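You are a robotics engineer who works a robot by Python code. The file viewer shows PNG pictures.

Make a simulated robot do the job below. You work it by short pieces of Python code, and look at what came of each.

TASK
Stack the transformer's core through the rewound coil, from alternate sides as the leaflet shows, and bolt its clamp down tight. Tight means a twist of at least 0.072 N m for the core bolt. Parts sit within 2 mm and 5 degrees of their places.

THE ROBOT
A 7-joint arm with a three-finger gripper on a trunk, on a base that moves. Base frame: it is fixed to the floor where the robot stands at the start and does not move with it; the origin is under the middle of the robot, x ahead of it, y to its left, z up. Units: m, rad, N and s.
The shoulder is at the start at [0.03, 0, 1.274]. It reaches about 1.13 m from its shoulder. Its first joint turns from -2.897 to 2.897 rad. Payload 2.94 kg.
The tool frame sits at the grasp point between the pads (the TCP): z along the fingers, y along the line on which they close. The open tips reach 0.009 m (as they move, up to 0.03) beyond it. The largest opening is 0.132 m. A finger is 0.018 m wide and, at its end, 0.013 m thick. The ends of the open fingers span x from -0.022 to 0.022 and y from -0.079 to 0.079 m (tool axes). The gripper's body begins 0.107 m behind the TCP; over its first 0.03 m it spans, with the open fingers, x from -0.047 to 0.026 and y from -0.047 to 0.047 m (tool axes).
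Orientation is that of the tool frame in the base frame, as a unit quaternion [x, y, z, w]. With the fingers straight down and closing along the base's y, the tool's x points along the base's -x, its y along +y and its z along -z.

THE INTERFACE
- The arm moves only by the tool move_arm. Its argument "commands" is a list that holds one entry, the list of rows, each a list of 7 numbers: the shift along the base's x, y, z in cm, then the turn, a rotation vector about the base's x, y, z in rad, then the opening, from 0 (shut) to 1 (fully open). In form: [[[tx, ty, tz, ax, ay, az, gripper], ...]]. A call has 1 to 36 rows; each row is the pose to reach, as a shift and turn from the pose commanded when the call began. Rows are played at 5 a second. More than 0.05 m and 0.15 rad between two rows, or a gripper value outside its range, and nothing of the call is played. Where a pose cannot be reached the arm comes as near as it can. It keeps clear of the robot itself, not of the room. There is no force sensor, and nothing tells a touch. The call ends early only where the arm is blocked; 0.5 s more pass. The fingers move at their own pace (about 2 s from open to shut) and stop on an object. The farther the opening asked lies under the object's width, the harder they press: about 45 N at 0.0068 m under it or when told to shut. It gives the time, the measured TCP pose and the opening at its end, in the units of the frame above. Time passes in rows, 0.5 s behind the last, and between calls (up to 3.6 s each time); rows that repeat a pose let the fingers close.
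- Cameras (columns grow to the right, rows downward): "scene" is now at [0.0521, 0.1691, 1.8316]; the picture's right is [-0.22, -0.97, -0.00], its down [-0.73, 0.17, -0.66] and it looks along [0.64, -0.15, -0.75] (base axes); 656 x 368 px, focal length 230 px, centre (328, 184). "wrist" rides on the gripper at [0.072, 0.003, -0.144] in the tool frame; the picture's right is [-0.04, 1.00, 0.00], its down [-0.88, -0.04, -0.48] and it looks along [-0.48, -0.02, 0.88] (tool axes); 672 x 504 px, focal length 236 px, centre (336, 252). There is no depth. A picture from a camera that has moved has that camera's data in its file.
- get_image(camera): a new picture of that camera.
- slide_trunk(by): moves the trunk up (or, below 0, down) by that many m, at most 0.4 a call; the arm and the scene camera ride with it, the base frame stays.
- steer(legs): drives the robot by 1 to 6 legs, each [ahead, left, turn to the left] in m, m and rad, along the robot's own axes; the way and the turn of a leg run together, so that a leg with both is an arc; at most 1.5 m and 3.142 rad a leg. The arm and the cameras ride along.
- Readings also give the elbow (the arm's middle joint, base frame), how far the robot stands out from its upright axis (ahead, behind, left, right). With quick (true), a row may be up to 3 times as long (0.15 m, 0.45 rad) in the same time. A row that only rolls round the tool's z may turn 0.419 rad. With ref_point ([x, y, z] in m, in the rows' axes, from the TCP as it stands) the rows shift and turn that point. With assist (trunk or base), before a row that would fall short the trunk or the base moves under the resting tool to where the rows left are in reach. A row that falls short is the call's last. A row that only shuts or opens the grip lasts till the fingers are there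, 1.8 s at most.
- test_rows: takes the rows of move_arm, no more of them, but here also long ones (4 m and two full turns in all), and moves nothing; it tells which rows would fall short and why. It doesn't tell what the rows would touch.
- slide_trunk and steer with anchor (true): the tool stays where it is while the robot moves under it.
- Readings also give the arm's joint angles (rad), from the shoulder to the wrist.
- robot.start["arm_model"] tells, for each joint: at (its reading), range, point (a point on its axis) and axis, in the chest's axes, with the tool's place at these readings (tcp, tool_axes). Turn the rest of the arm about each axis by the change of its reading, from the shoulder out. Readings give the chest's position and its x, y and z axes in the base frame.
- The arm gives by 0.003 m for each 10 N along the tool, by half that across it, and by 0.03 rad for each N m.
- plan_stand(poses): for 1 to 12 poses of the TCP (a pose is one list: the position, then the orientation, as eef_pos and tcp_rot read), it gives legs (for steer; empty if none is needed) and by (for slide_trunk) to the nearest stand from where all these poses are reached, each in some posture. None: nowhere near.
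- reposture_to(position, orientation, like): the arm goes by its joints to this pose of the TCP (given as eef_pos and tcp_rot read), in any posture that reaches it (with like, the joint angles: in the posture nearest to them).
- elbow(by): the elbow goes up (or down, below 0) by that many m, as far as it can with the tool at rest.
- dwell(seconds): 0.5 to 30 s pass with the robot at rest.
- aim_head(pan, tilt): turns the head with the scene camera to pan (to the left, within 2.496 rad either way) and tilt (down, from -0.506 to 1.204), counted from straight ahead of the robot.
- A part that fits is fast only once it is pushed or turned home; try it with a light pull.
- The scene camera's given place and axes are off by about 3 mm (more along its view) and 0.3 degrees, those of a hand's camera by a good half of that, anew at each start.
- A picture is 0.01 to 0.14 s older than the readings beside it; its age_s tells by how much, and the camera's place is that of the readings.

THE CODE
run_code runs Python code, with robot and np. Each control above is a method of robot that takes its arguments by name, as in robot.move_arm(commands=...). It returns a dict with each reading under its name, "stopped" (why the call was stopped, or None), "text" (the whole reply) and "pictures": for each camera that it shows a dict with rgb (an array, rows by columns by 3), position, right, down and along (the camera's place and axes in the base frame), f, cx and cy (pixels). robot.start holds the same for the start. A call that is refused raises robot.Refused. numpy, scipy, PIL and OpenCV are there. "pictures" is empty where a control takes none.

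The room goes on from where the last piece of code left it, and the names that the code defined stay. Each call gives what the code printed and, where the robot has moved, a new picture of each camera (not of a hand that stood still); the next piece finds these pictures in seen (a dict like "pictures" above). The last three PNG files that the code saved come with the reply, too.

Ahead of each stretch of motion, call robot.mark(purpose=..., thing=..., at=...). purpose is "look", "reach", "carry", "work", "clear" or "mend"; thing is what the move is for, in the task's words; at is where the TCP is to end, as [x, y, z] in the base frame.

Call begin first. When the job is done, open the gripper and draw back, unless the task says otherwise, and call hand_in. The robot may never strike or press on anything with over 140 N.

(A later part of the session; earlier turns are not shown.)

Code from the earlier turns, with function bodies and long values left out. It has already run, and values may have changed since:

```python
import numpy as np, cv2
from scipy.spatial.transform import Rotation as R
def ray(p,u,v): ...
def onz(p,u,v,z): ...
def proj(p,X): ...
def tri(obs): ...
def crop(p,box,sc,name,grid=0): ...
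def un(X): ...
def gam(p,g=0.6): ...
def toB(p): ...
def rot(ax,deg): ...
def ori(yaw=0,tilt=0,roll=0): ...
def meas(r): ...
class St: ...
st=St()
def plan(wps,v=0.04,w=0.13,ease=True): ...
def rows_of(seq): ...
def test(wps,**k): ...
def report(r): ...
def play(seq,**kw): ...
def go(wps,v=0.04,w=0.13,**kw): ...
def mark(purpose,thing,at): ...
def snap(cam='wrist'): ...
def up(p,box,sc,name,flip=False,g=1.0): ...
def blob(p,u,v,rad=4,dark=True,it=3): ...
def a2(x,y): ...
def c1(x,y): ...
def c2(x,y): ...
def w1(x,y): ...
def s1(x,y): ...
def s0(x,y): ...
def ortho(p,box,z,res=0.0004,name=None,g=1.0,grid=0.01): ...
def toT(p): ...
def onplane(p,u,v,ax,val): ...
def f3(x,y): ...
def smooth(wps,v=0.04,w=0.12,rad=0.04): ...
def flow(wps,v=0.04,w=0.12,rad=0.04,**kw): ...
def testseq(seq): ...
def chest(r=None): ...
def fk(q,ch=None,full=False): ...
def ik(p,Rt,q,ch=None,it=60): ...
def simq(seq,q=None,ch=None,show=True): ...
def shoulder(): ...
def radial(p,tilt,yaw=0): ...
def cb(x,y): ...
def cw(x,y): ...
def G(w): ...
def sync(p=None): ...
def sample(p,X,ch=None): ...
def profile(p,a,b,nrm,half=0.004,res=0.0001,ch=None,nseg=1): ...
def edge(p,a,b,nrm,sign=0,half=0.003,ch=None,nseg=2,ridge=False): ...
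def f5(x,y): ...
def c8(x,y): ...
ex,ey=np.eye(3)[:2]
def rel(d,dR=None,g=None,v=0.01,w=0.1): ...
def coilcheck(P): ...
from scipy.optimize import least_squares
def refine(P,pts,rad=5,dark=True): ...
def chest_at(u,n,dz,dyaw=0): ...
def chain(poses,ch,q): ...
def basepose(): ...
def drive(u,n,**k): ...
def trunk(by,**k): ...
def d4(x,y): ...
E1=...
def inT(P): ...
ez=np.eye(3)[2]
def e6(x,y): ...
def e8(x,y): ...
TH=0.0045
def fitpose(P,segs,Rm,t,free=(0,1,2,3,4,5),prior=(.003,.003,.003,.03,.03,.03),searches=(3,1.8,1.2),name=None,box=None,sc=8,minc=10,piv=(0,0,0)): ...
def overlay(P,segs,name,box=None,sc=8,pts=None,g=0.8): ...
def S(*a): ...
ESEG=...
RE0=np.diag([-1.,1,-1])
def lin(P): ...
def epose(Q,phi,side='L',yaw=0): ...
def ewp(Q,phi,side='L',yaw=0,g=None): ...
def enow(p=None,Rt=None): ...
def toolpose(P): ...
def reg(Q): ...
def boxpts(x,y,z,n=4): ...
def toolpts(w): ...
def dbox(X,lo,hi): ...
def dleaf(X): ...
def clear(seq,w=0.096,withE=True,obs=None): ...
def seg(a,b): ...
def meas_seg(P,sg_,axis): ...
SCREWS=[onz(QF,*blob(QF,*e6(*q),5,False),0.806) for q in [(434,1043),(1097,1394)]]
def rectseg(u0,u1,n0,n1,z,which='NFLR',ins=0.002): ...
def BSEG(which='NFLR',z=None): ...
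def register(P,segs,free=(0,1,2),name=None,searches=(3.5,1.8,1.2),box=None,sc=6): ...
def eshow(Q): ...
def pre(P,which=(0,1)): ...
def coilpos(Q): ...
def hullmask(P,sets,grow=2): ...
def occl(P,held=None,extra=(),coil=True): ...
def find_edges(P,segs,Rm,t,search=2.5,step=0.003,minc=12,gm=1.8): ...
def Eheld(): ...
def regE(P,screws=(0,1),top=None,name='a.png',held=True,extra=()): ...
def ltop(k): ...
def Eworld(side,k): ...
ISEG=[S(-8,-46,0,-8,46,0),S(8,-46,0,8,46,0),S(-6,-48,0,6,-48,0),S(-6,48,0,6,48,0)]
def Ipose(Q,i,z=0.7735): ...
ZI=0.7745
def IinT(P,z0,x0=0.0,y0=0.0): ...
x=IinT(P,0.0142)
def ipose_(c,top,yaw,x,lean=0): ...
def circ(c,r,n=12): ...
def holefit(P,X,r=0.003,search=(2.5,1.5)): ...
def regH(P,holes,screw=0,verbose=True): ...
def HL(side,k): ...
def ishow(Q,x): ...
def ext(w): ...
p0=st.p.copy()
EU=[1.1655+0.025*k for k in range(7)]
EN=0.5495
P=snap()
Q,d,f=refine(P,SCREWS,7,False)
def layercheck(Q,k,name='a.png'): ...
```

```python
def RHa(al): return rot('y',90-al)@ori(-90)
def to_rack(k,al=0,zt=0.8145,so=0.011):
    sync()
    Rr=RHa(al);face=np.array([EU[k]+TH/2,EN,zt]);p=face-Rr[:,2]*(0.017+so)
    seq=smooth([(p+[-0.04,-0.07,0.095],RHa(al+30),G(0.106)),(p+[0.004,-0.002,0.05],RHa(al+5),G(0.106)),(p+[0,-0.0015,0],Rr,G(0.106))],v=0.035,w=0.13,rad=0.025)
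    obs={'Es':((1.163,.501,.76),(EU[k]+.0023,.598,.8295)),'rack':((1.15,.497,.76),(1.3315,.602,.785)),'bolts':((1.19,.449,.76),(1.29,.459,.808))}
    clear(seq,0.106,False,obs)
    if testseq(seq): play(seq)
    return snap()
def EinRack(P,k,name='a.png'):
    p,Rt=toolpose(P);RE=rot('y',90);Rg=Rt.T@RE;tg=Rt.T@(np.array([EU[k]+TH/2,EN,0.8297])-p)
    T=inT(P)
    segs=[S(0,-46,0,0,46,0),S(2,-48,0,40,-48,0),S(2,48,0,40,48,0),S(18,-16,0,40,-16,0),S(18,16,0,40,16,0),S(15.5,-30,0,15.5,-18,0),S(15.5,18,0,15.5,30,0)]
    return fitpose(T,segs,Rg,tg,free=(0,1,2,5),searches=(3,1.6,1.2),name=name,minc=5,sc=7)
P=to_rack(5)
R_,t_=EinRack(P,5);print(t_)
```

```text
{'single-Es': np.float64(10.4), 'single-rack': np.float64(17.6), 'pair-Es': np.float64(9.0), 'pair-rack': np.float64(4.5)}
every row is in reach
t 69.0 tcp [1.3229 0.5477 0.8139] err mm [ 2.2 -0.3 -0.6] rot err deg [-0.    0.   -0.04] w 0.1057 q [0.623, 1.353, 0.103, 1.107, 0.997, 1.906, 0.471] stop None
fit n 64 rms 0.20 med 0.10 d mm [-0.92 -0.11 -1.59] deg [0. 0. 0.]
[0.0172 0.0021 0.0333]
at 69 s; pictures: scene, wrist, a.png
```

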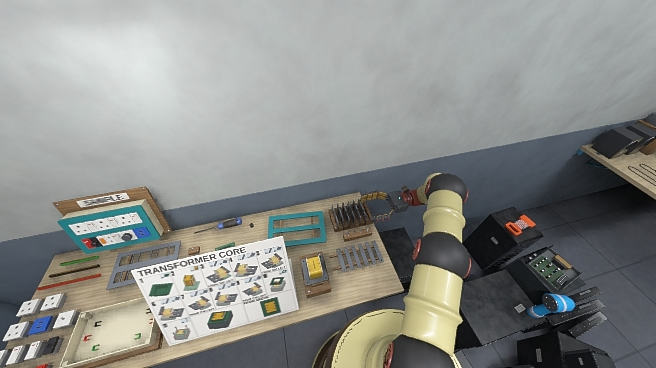

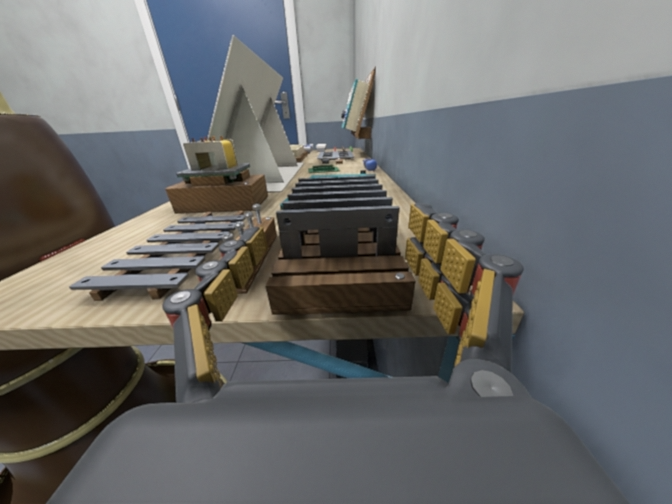

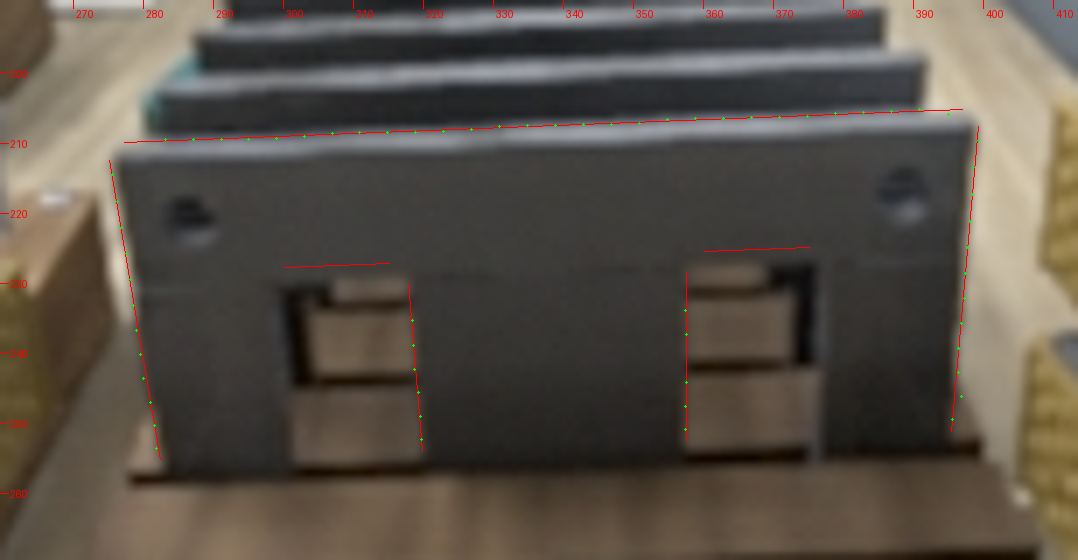

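```python
def EinRack(P,k,name='a.png',guess=None):
    p,Rt=toolpose(P);RE=rot('y',90);Rg=Rt.T@RE;tg=Rt.T@(np.array([EU[k]+TH/2,EN,0.8297])-p)
    if guess is not None: tg=np.array(guess)
    T=inT(P)
    sides=[S(2,-48,0,40,-48,0),S(2,48,0,40,48,0),S(18,-16,0,40,-16,0),S(18,16,0,40,16,0)]
    R1,t1=fitpose(T,sides,Rg,tg,free=(1,2,5),searches=(3,1.6,1.2),minc=5)
    a=R1[:,0];b=R1[:,1];c=R1[:,2]
    e=edge(T,t1-c*TH/2-b*.04,t1-c*TH/2+b*.04,a,1,half=0.005,ridge=True,nseg=3);t1=t1+a*np.median(e);print('top ridge',e*1000)
    overlay(T,[(R1@x_+t1,R1@y_+t1) for x_,y_ in sides+[S(0,-48,0,0,48,0),S(15.5,-30,0,15.5,-18,0),S(15.5,18,0,15.5,30,0)]+circ([.008,.04,0],.003)+circ([.008,-.04,0],.003)],name,None,7)
    print('E in tool',(t1*1000).round(1),'world',p+Rt@t1,'by reading',P['tcp']+P['R']@t1)
    return R1,t1
R_,t_=EinRack(E1,6,'b.png')
R_,t_=EinRack(P,5)
```

```text
fit n 34 rms 0.28 med 0.12 d mm [ 0.   -0.81 -1.1 ] deg [0.   0.   0.12]
top ridge [-0.2 -0.2 -0.1]
E in tool [19.  -1.2 35.9] world [1.3167 0.5487 0.8299] by reading [1.3176 0.5518 0.8301]
fit n 34 rms 0.24 med 0.10 d mm [ 0.   -0.08 -1.59] deg [ 0.    0.   -0.07]
top ridge [0.9 0.8 0.7]
E in tool [15.4  2.2 33.3] world [1.2912 0.5494 0.8289] by reading [1.2896 0.5499 0.8293]
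at 69 s; pictures: b.png, a.png
```

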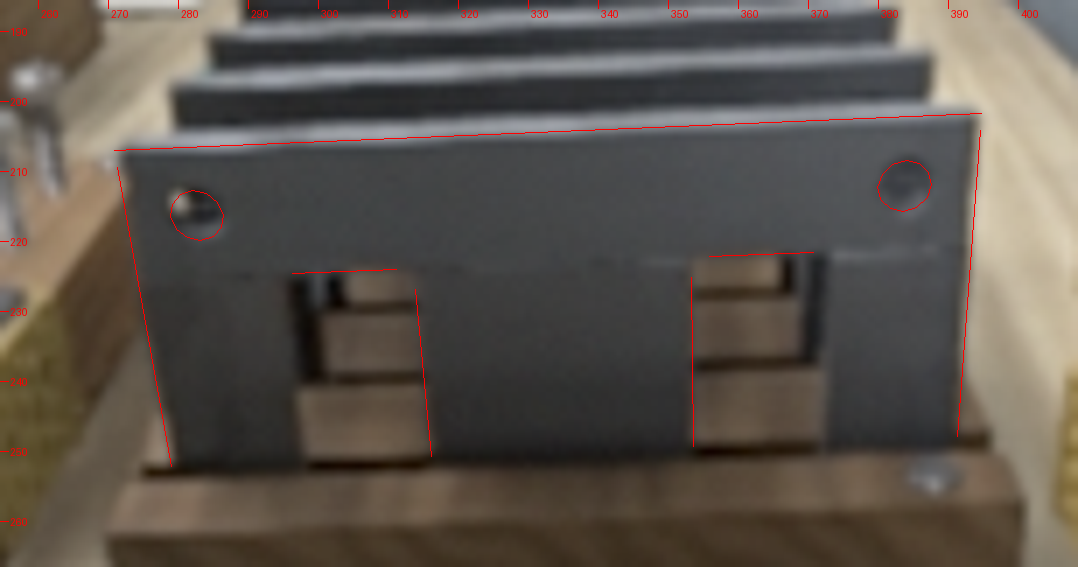

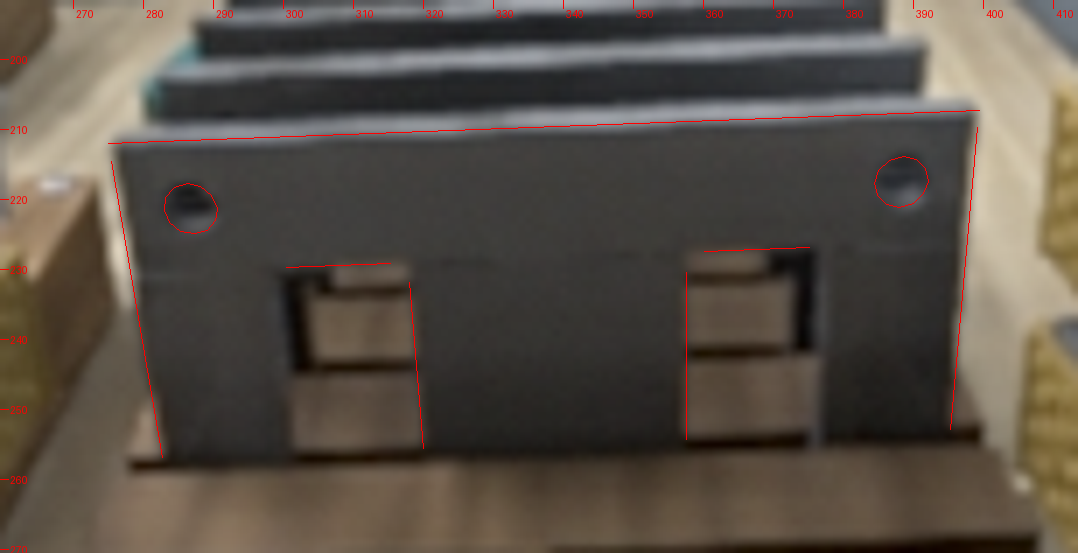

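```python
def grabE(t_,tgt=(0.0175,0.0004,0.0168)):
    d=st.R@(t_-np.array(tgt))
    go([(st.p+d,None,G(0.103))],v=0.009)
    go([(None,None,G(0.092))])
    P=snap();return P
P=grabE(t_)
R_,t_=EinRack(P,5,guess=(0.0175,0.0004,0.0168))
```

```text
t 71.0 tcp [1.3051 0.5492 0.8134] err mm [ 0.8 -0.6  1. ] rot err deg [-0.08 -0.02  0.04] w 0.1024 q [0.6, 1.333, 0.12, 1.14, 1.011, 1.881, 0.454] stop None
t 72.0 tcp [1.3051 0.5487 0.8136] err mm [ 0.9 -1.   1.2] rot err deg [ 0.28 -0.09 -0.11] w 0.0962 q [0.602, 1.33, 0.122, 1.141, 1.011, 1.88, 0.445] stop None
fit n 29 rms 0.20 med 0.12 d mm [0.   0.07 3.09] deg [ 0.    0.   -0.04]
top ridge [-0.2 -0.3 -0.3]
E in tool [17.8  0.5 13.7] world [1.2927 0.5478 0.8288] by reading [1.2914 0.5492 0.8314]
at 72 s; pictures: scene, wrist, a.png
```

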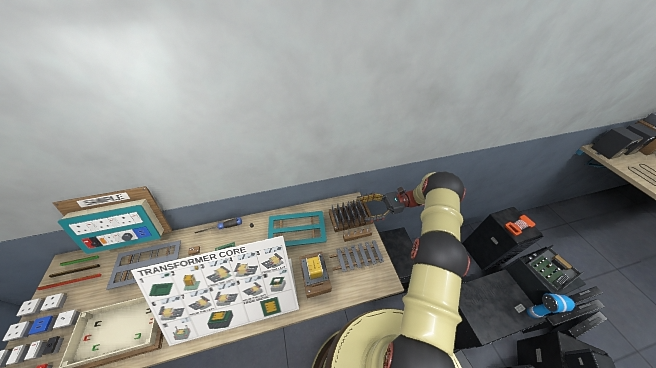

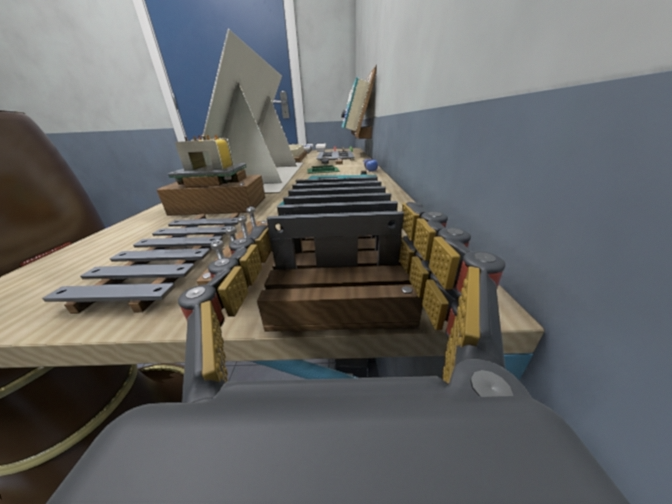

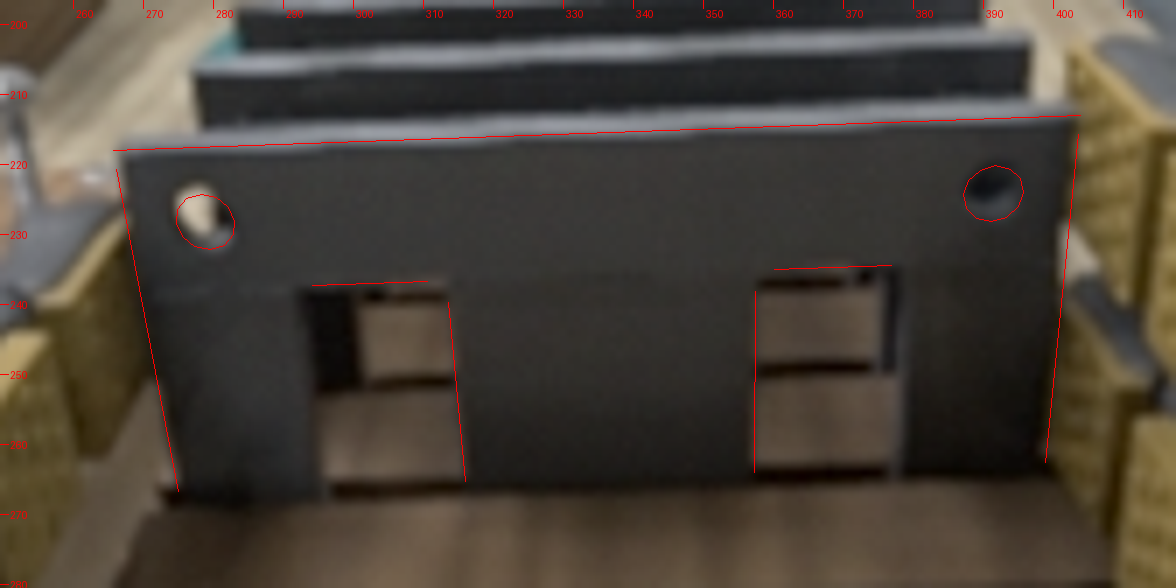

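```python
RET,tET=R_,t_
def liftR(k):
    sync();p0=st.p.copy();Rs=st.R.copy()
    pe,Re=epose((1.066,0.3335,ltop(k-1)+0.012),10,'R')
    seq=plan([(p0+[0,0,0.03],None,None,0.015),(p0+[0,-0.01,0.075],None,None,0.025)])
    a0=np.degrees(np.arcsin(-Rs[2,2]));n=26;pa=seq[-1][0]
    al_end=90-np.degrees(np.arccos(-Re[2,2]))
    Rbase=lambda t: rot('y',(90-a0)*(1-t)+(90-al_end)*t)@ori(-90+180*t)
    d0=R.from_matrix(Rs@Rbase(0).T).as_rotvec();d1=R.from_matrix(Re@Rbase(1).T).as_rotvec()
    ctrl=np.array([pa,pa+[-0.02,-0.10,0.06],pe+[0.05,0.0,0.09],pe])
    for t in np.linspace(0,1,n+1)[1:]:
        b=np.array([(1-t)**3,3*t*(1-t)**2,3*t*t*(1-t),t**3])
        seq.append((b@ctrl,R.from_rotvec(d0*(1-t)+d1*t).as_matrix()@Rbase(t),st.g))
    return seq
OBS={'Es':((1.163,.501,.76),(1.268,.598,.8295)),'bolts':((1.19,.449,.76),(1.29,.459,.808)),'coilE':((1.003,0.302,0.81),(1.051,0.365,0.879))}
seq=liftR(2);clear(seq[4:],obs=OBS);simq(seq[::3])
if testseq(seq):
    mark("carry","E lamination",(1.048,0.333,0.85))
    play(seq);P=snap();crop(P,(226,170,456,380),6,'a.png',10)
```

```text
{'E-Es': np.float64(24.5), 'E-coilE': np.float64(14.2)}
[1.305 0.549 0.829] [0.6  1.31 0.12 1.15 1.02 1.89 0.46] 
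[1.305 0.539 0.889] [0.61 1.17 0.13 1.27 1.01 1.9  0.47] 
[1.294 0.504 0.907] [0.62 0.96 0.19 1.45 0.9  1.71 0.06] 
[1.276 0.47  0.921] [ 0.61  0.75  0.24  1.63  0.83  1.51 -0.32] 
[1.254 0.438 0.93 ] [ 0.58  0.55  0.28  1.79  0.78  1.31 -0.66] 
[1.227 0.408 0.934] [ 0.51  0.36  0.32  1.94  0.73  1.1  -0.96] 
[1.199 0.382 0.931] [ 0.4   0.2   0.36  2.07  0.67  0.89 -1.21] 
[1.171 0.36  0.923] [ 0.24  0.08  0.38  2.18  0.57  0.69 -1.36] 
[1.144 0.345 0.907] [ 0.04  0.03  0.39  2.25  0.34  0.51 -1.34] 
[1.121 0.336 0.885] [-0.17  0.06  0.4   2.27 -0.1   0.42 -1.1 ] 
would fall short: row 30 (row 30: the arm would meet the robot's body; short by 0.002 m and 1.065 rad; another posture of the arm reaches the last pose; with assist the robot looks for a place from which the rows are in reach)
at 72 s; pictures: scene, wrist
```

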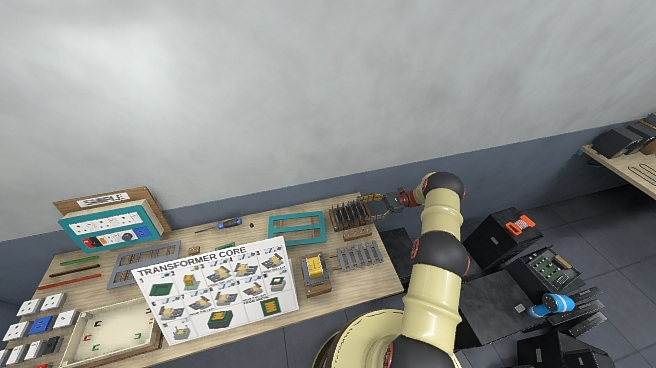

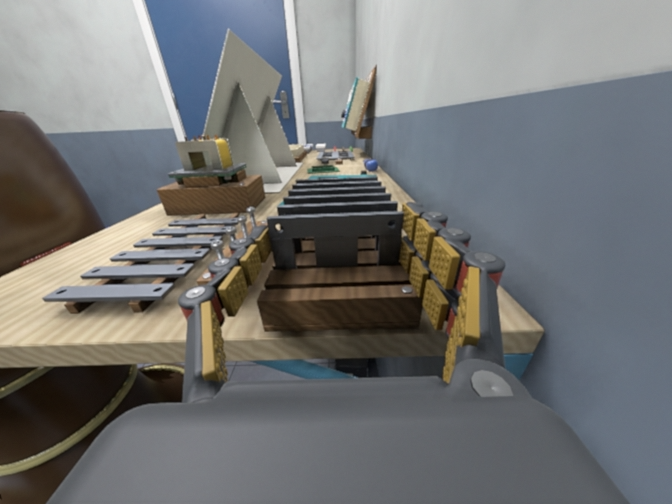

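```python
def liftR(k,phi=6,n=26,u=1.066):
    sync();p0=st.p.copy();Rs=st.R.copy()
    pe,Re=epose((u,0.3335,ltop(k-1)+0.010),phi,'R')
    seq=plan([(p0+[0,0,0.03],None,None,0.015),(p0+[0,-0.01,0.075],None,None,0.025)])
    a0=np.degrees(np.arcsin(-Rs[2,2]));pa=seq[-1][0]
    Rbase=lambda t: rot('y',(90-a0)*(1-t)-phi*t)@ori(-90+180*t)
    d0=R.from_matrix(Rs@Rbase(0).T).as_rotvec();d1=R.from_matrix(Re@Rbase(1).T).as_rotvec()
    ctrl=np.array([pa,pa+[-0.02,-0.10,0.06],pe+[0.05,0.0,0.09],pe])
    for t in np.linspace(0,1,n+1)[1:]:
        b=np.array([(1-t)**3,3*t*(1-t)**2,3*t*t*(1-t),t**3])
        seq.append((b@ctrl,R.from_rotvec(d0*(1-t)+d1*t).as_matrix()@Rbase(t),st.g))
    return seq
for phi in (8,5,3):
    seq=liftR(2,phi);print(phi,len(seq),simq(seq,show=False)[-1]);testseq(seq)
```

```text
8 30 [-0.2784  0.1127  0.4379  2.2381 -0.3445  0.4075 -1.008 ]
every row is in reach
5 30 [-0.237   0.1121  0.4348  2.2489 -0.234   0.3716 -1.1508]
every row is in reach
3 30 [-0.2091  0.1125  0.4344  2.2543 -0.1465  0.3519 -1.2601]
would fall short: row 30 (row 30: joint 4, 5 at its end (1 is at the shoulder); short by 0.001 m and 0.07 rad; another posture of the arm reaches the last pose; with assist the robot looks for a place from which the rows are in reach)
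at 72 s; pictures: scene, wrist
```

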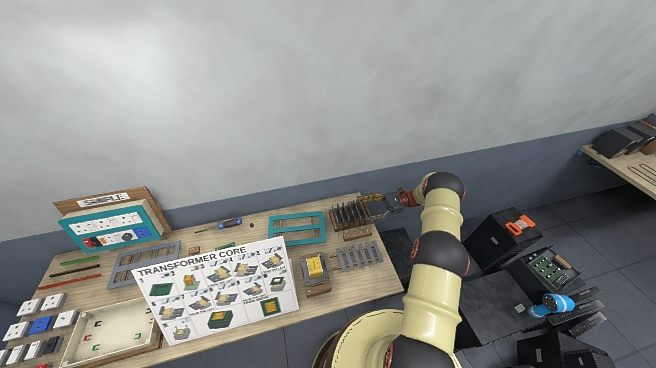

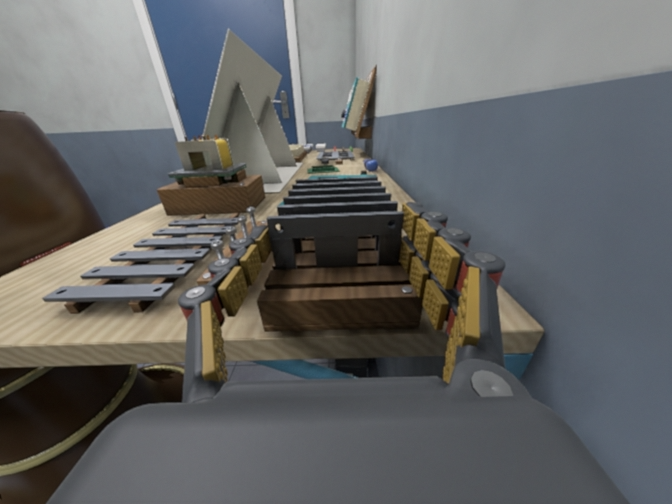

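```python
seq=liftR(2,8);clear(seq[4:],obs=OBS)
if testseq(seq):
    mark("carry","E lamination",(1.048,0.333,0.85))
    play(seq);P=snap();crop(P,(226,170,456,380),6,'a.png',10)
```

```text
{'E-Es': np.float64(24.4), 'E-coilE': np.float64(14.4)}
every row is in reach
t 79.2 tcp [1.1087 0.3335 0.8611] err mm [-0.6 -0.4 -1.2] rot err deg [-0.23  0.39 -0.07] w 0.0962 q [-0.272, 0.065, 0.506, 2.203, -0.312, 0.419, -1.044] stop None
at 79 s; pictures: scene, wrist, a.png
```

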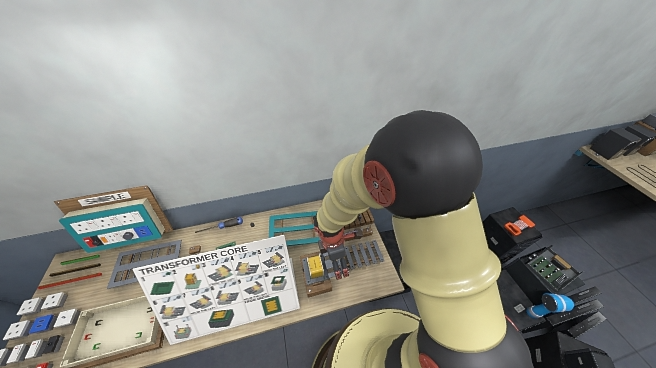

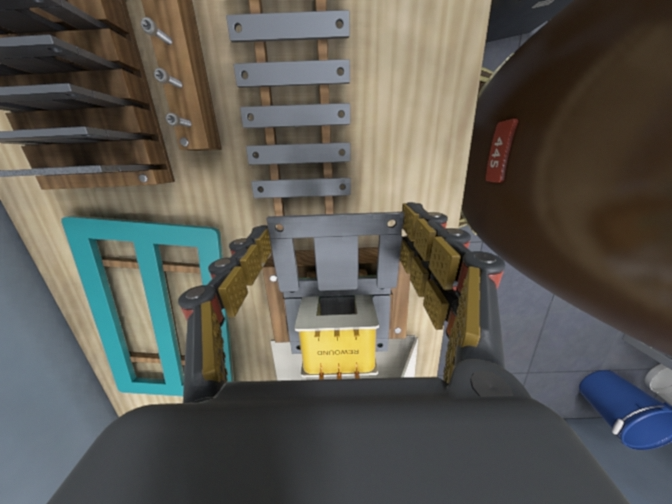

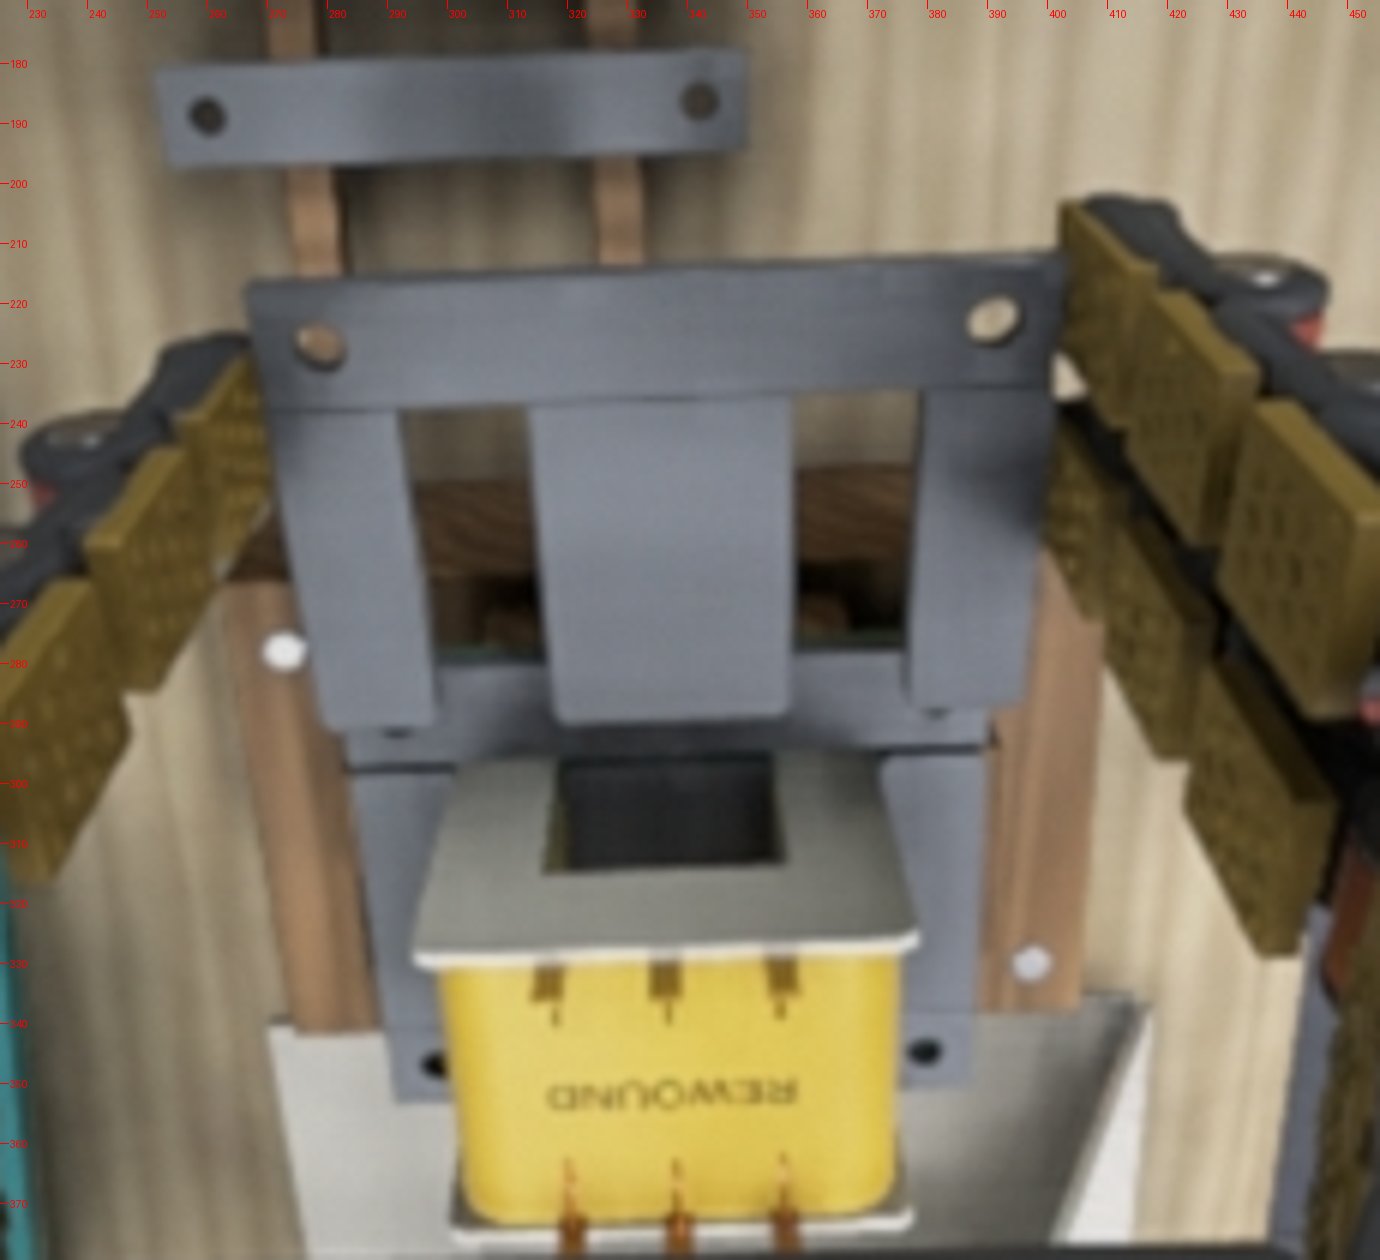

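```python
EH=circ([.008,.04,0],.003)+circ([.008,-.04,0],.003)
def inhand(P,name=None,segs=None):
    global RET,tET
    RET,tET=fitpose(inT(P),segs or ESEG[1:]+EH,RET,tET,searches=(1.6,1.2),prior=(.002,.002,.002,.005,.02,.005),name=name,minc=6)
    print('in hand',(tET*1000).round(1),((RET@[0.064,0,0]+tET)*1000).round(1))
def eshow(Q):
    q,RE,bk=enow(*toolpose(Q));b=RE[:,1]*np.sign(RE[1,1])
    print('tip',q,'back',bk,'phi %.2f yaw %.2f roll %.2f'%(np.degrees(np.arcsin(-RE[2,0])),np.degrees(np.arctan2(-b[0],b[1])),np.degrees(np.arcsin(b[2]))))
inhand(P,'a.png')
Q,d,f=refine(P,SCREWS,5,False);print(d,f);eshow(Q)
def window(Q,side):
    u=1.0502 if side=='R' else 1.0035
    a=[edge(Q,[u,.3337+sg*.0168,.845],[u,.3337+sg*.0168,.855],ey,sg,half=.002,nseg=1)[0]+.3337+sg*.0168 for sg in (-1,1)]
    t=edge(Q,[u,.322,.8568],[u,.345,.8568],ez,1,half=.004,nseg=2)+.8568
    print('window n',np.round(a,4),'mid',np.mean(a).round(4),'top',t)
window(Q,'R')
```

```text
fit n 130 rms 0.44 med 0.21 d mm [ 0.03  0.14 -0.83] deg [-0.74 -0.53 -0.2 ]
in hand [17.8  0.6 14.5] [-46.2   0.1  14.1]
[ 0.6526 -0.6757 -2.1966] [-0.0831  0.1978  0.0758 -0.1802]
tip [1.0641 0.3317 0.8355] back [1.1271 0.3314 0.8478] phi 7.00 yaw -0.20 roll 0.53
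window n [0.3173 0.3494] mid 0.3334 top [0.8554 0.8555]
at 79 s; pictures: a.png
```

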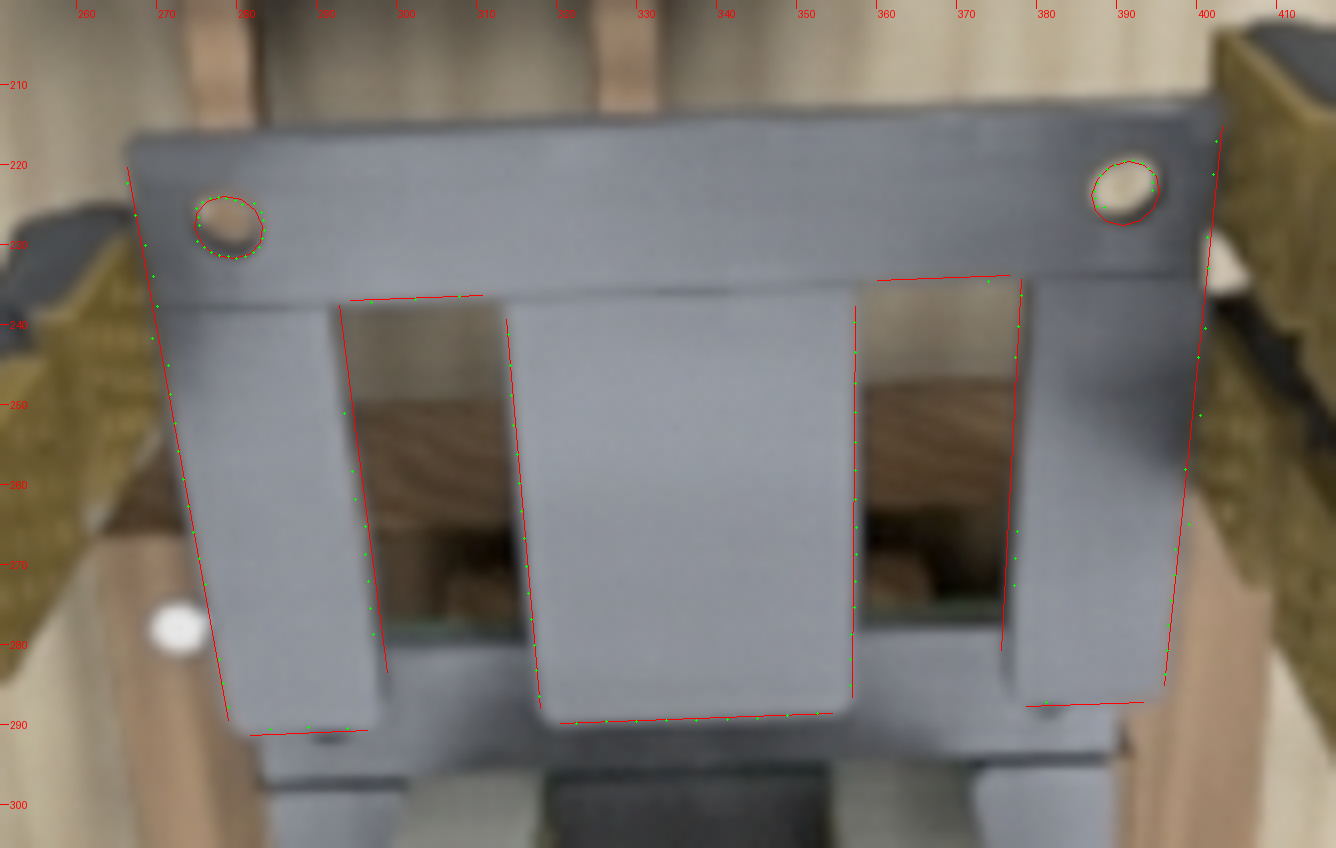

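```python
def inhand(P,name=None,segs=None):
    global RET,tET
    pitch=np.arcsin(RET[2,0]);R1=RE0@R.from_rotvec([0,pitch,0]).as_matrix()@rot('z',0.05)
    RET,tET=fitpose(inT(P),segs or ESEG[1:10]+EH,R1,[tET[0],0.0004,tET[2]],free=(0,2,4),searches=(1.6,1.2),prior=(.002,.002,.002,.005,.02,.005),name=name,minc=6)
    print('in hand',(tET*1000).round(1),((RET@[0.064,0,0]+tET)*1000).round(1))
inhand(P);eshow(Q);reg(Q)
seq=plan([ewp((1.054,0.3334,ltop(1)+0.005),7,'R')],v=0.004);play(seq)
P=snap();Q,d,f=refine(P,SCREWS,5,False);print(d,f);eshow(Q);crop(P,(246,190,436,380),6,'a.png',10)
```

```text
fit n 118 rms 0.42 med 0.28 d mm [-0.06  0.    0.06] deg [ 0.   -0.05  0.  ]
in hand [17.8  0.4 14.5] [-46.2   0.5  14. ]
tip [1.0642 0.3313 0.8356] back [1.1271 0.3316 0.8478] phi 6.94 yaw 0.21 roll -0.36
t 80.3 tcp [1.0979 0.3354 0.8586] err mm [0.5 1.6 1.5] rot err deg [ 0.09 -0.26  0.01] w 0.0962 q [-0.3, 0.07, 0.513, 2.19, -0.325, 0.417, -1.002] stop None
[-0.3363 -1.8747 -2.1543] [-0.1387  0.321   0.1267 -0.2934]
tip [1.0538 0.3335 0.8328] back [1.1167 0.3337 0.8453] phi 7.22 yaw 0.20 roll 0.10
at 80 s; pictures: scene, wrist, a.png
```

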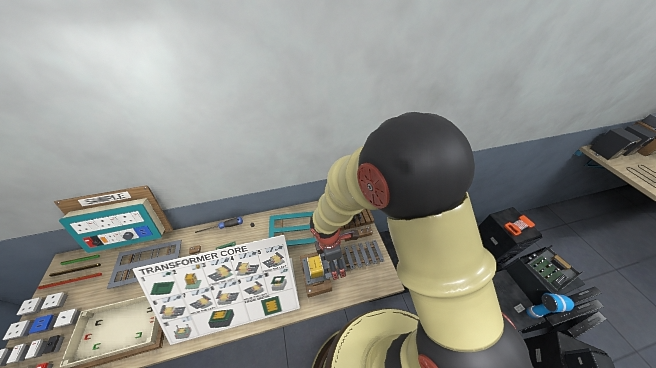

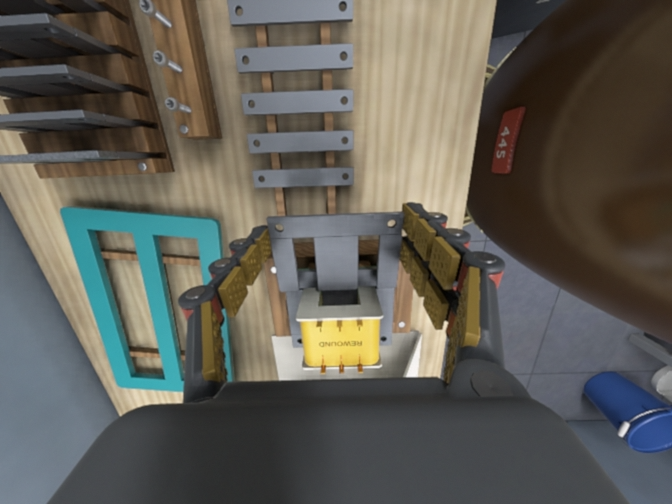

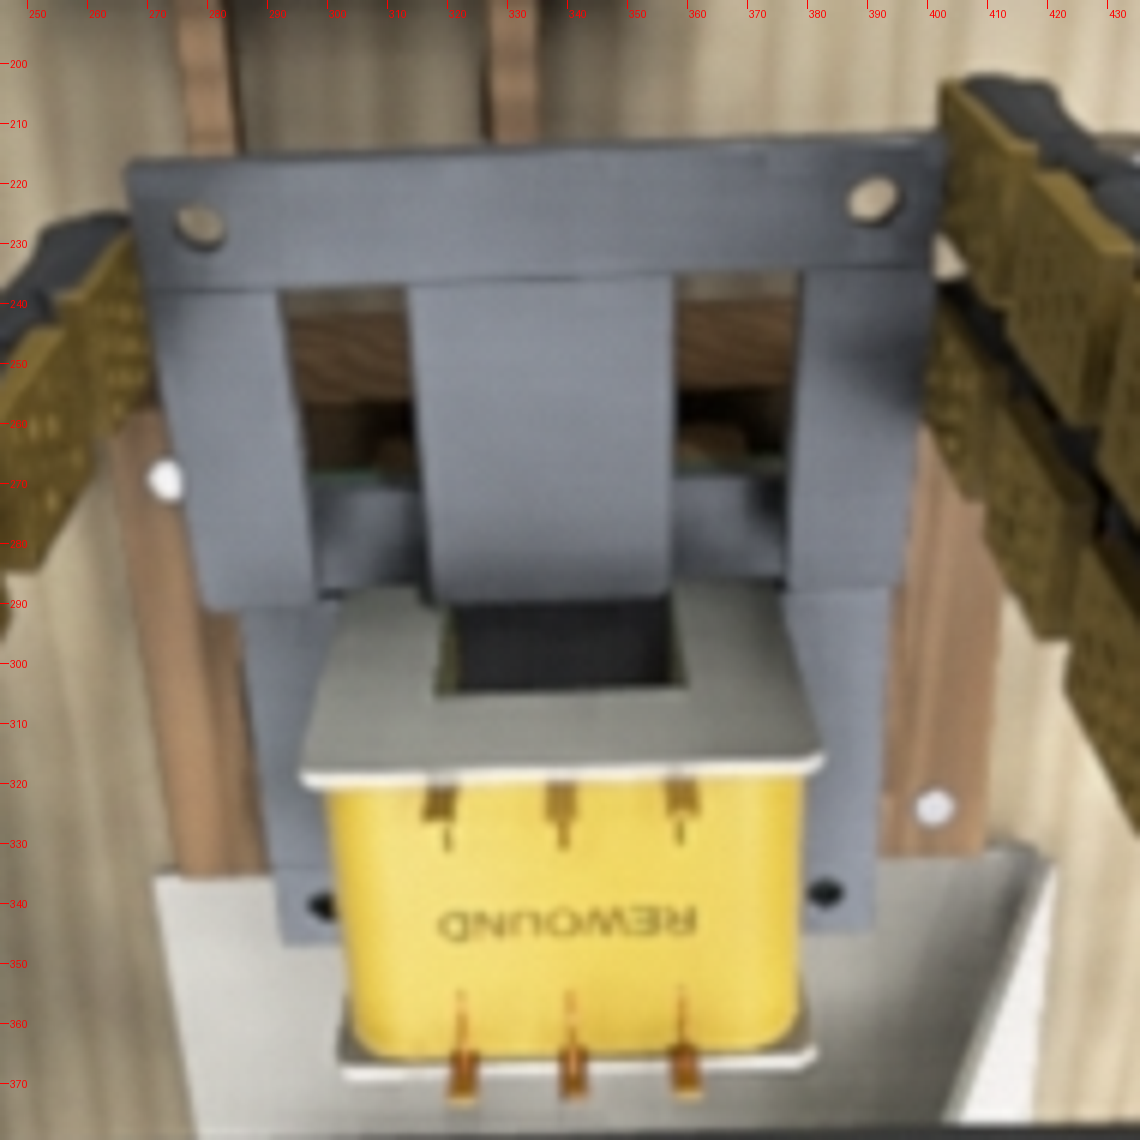

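```python
reg(Q)
seq=plan([ewp((1.046,0.3332,ltop(1)+0.0045),7,'R',g=None)+(0.004,),ewp((1.004,0.3332,ltop(1)+0.003),4.5,'R')+(0.008,)]);clear(seq);play(seq)
P=snap();Q,d,f=refine(P,SCREWS,5,False);print(d,f);eshow(Q);crop(P,(236,180,436,380),6,'a.png',10)
```

```text
{'single-coil': np.float64(16.6), 'pair-coil': np.float64(16.4)}
t 82.2 tcp [1.0497 0.3346 0.8553] err mm [1.3 1.  2.1] rot err deg [ 0.23 -0.33 -0.17] w 0.0962 q [-0.396, 0.096, 0.506, 2.166, -0.22, 0.408, -1.0] stop None
[ 0.2961 -2.0944 -2.2964] [-0.0284  0.0631  0.0254 -0.0566]
tip [1.005  0.3332 0.8309] back [1.0684 0.333  0.8407] phi 4.78 yaw -0.12 roll 0.17
at 82 s; pictures: scene, wrist, a.png
```

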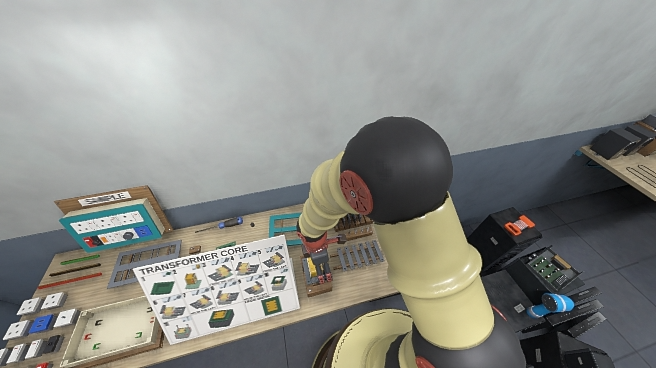

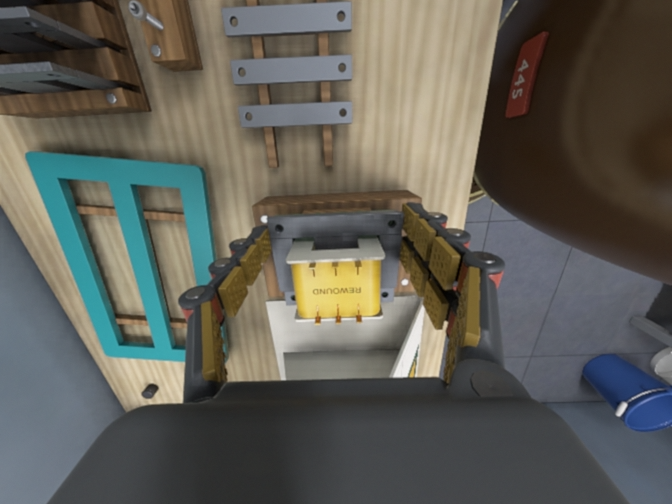

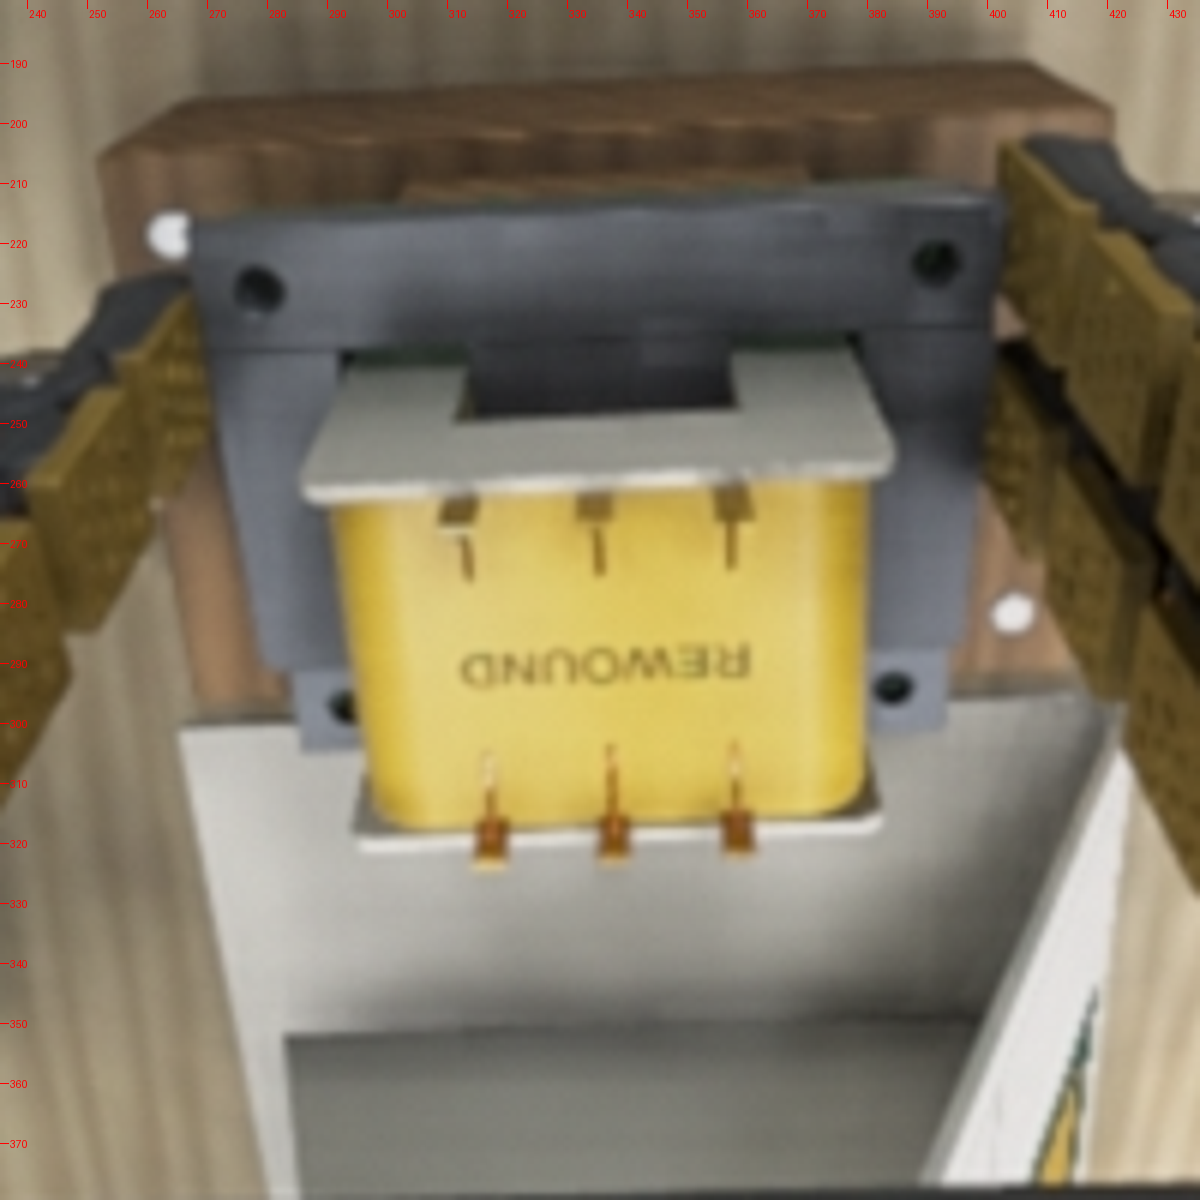

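```python
reg(Q)
seq=plan([ewp((1.0018,0.3332,ltop(1)+0.0028),1.5,'R')],v=0.002,w=0.025);play(seq)
P=snap();Q,d,f=refine(P,SCREWS,5,False);print(d,f);eshow(Q)
```

```text
t 83.2 tcp [1.0467 0.3345 0.8516] err mm [-0.6  0.9  1. ] rot err deg [-0.36  0.32 -0.04] w 0.0962 q [-0.36, 0.105, 0.499, 2.178, -0.073, 0.37, -1.171] stop None
[-0.0801 -1.6155 -1.5316] [ 0.0444 -0.1022 -0.0388  0.0895]
tip [1.0013 0.3335 0.8305] back [1.0652 0.3333 0.8364] phi 1.28 yaw -0.24 roll -0.35
at 83 s; pictures: scene, wrist
```

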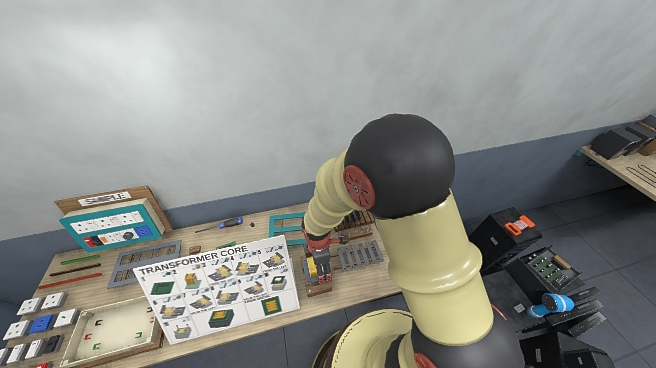

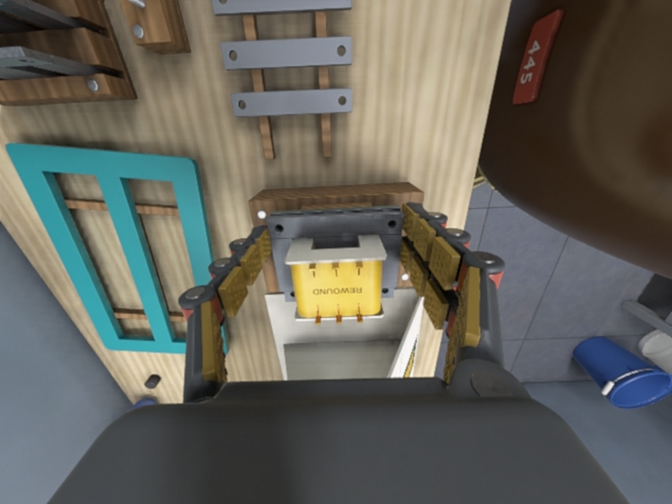

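```python
mark("clear","E lamination",(1.06,0.335,0.88))
go([(st.p+[0.0003,-0.0002,0],None,None),(None,None,G(0.106))])
sync()
IU=[1.1093+0.03115*i for i in range(7)];IN=[0.3643-0.00035*i for i in range(7)]
def Itool(i,yaw,lean,dz=0.0):
    Rt=rot('z',-0.7)@rot('y',lean)@ori(yaw);return np.array([IU[i]-0.0005,IN[i],ZI+dz])-Rt@np.array([0,0.0003,0.0172]),Rt
def IinT(P,Rg,tg,name='a.png'):
    """returns pose of strip (top-face centre) in the tool frame"""
    T=inT(P);segs=circ([0,.04,0],.003)+circ([0,-.04,0],.003)
    uv=[blob(T,*proj(T,Rg@np.array([0,sg*.04,-0.001])+tg),6) for sg in (-1,1)]
    def f(x): return (proj(T,np.array([Rg@np.array([x[0],x[1]+sg*.04,x[2]-0.001])+tg for sg in (-1,1)]))-uv).ravel()
    x=least_squares(f,[0,0,0],x_scale=1e-3).x
    R1,t1=fitpose(T,segs+ISEG[:2],Rg,tg+Rg@x,free=(0,1,2,5),searches=(1.8,1.2),minc=5,name=name,sc=7)
    print('I in tool',(t1*1000).round(1));return R1,t1
def to_I(i,yaw,lean,first=()):
    p,Rt=Itool(i,yaw,lean,0.006)
    mark("reach","I lamination",p)
    seq=smooth(list(first)+[(p+[-0.005,-0.004,0.07],Rt,G(0.106)),(p,Rt,G(0.106))],v=0.028,rad=0.018)
    clear(seq,0.106,False)
    if testseq(seq): play(seq)
    P=snap();pp,Rr=toolpose(P)
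    return IinT(P,Rr.T@rot('z',-0.7),Rr.T@(np.array([IU[i],IN[i],ZI])-pp))
RI,tI=to_I(1,90,6,[(st.p+[0.005,0,0.035],ori(90),G(0.106)),((1.11,0.34,0.885),rot('y',4)@ori(90),G(0.106))])
```

```text
t 84.1 tcp [1.0485 0.3338 0.8516] err mm [0.8 0.4 1. ] rot err deg [-0.18  0.13 -0.15] w 0.1057 q [-0.36, 0.105, 0.499, 2.18, -0.075, 0.37, -1.169] stop None
{'single-coil': np.float64(21.9), 'pair-coil': np.float64(19.5)}
every row is in reach
t 86.2 tcp [1.1405 0.3652 0.797 ] err mm [-1.3  0.9 -0.6] rot err deg [-0.03 -0.26 -0.03] w 0.1057 q [-0.007, 0.188, 0.628, 2.072, 0.396, 0.272, -1.963] stop None
fit n 108 rms 0.31 med 0.24 d mm [-0.37  0.1  -3.24] deg [ 0.    0.   -0.04]
I in tool [ 1.7 -0.  22.9]
at 86 s; pictures: scene, wrist, a.png
```

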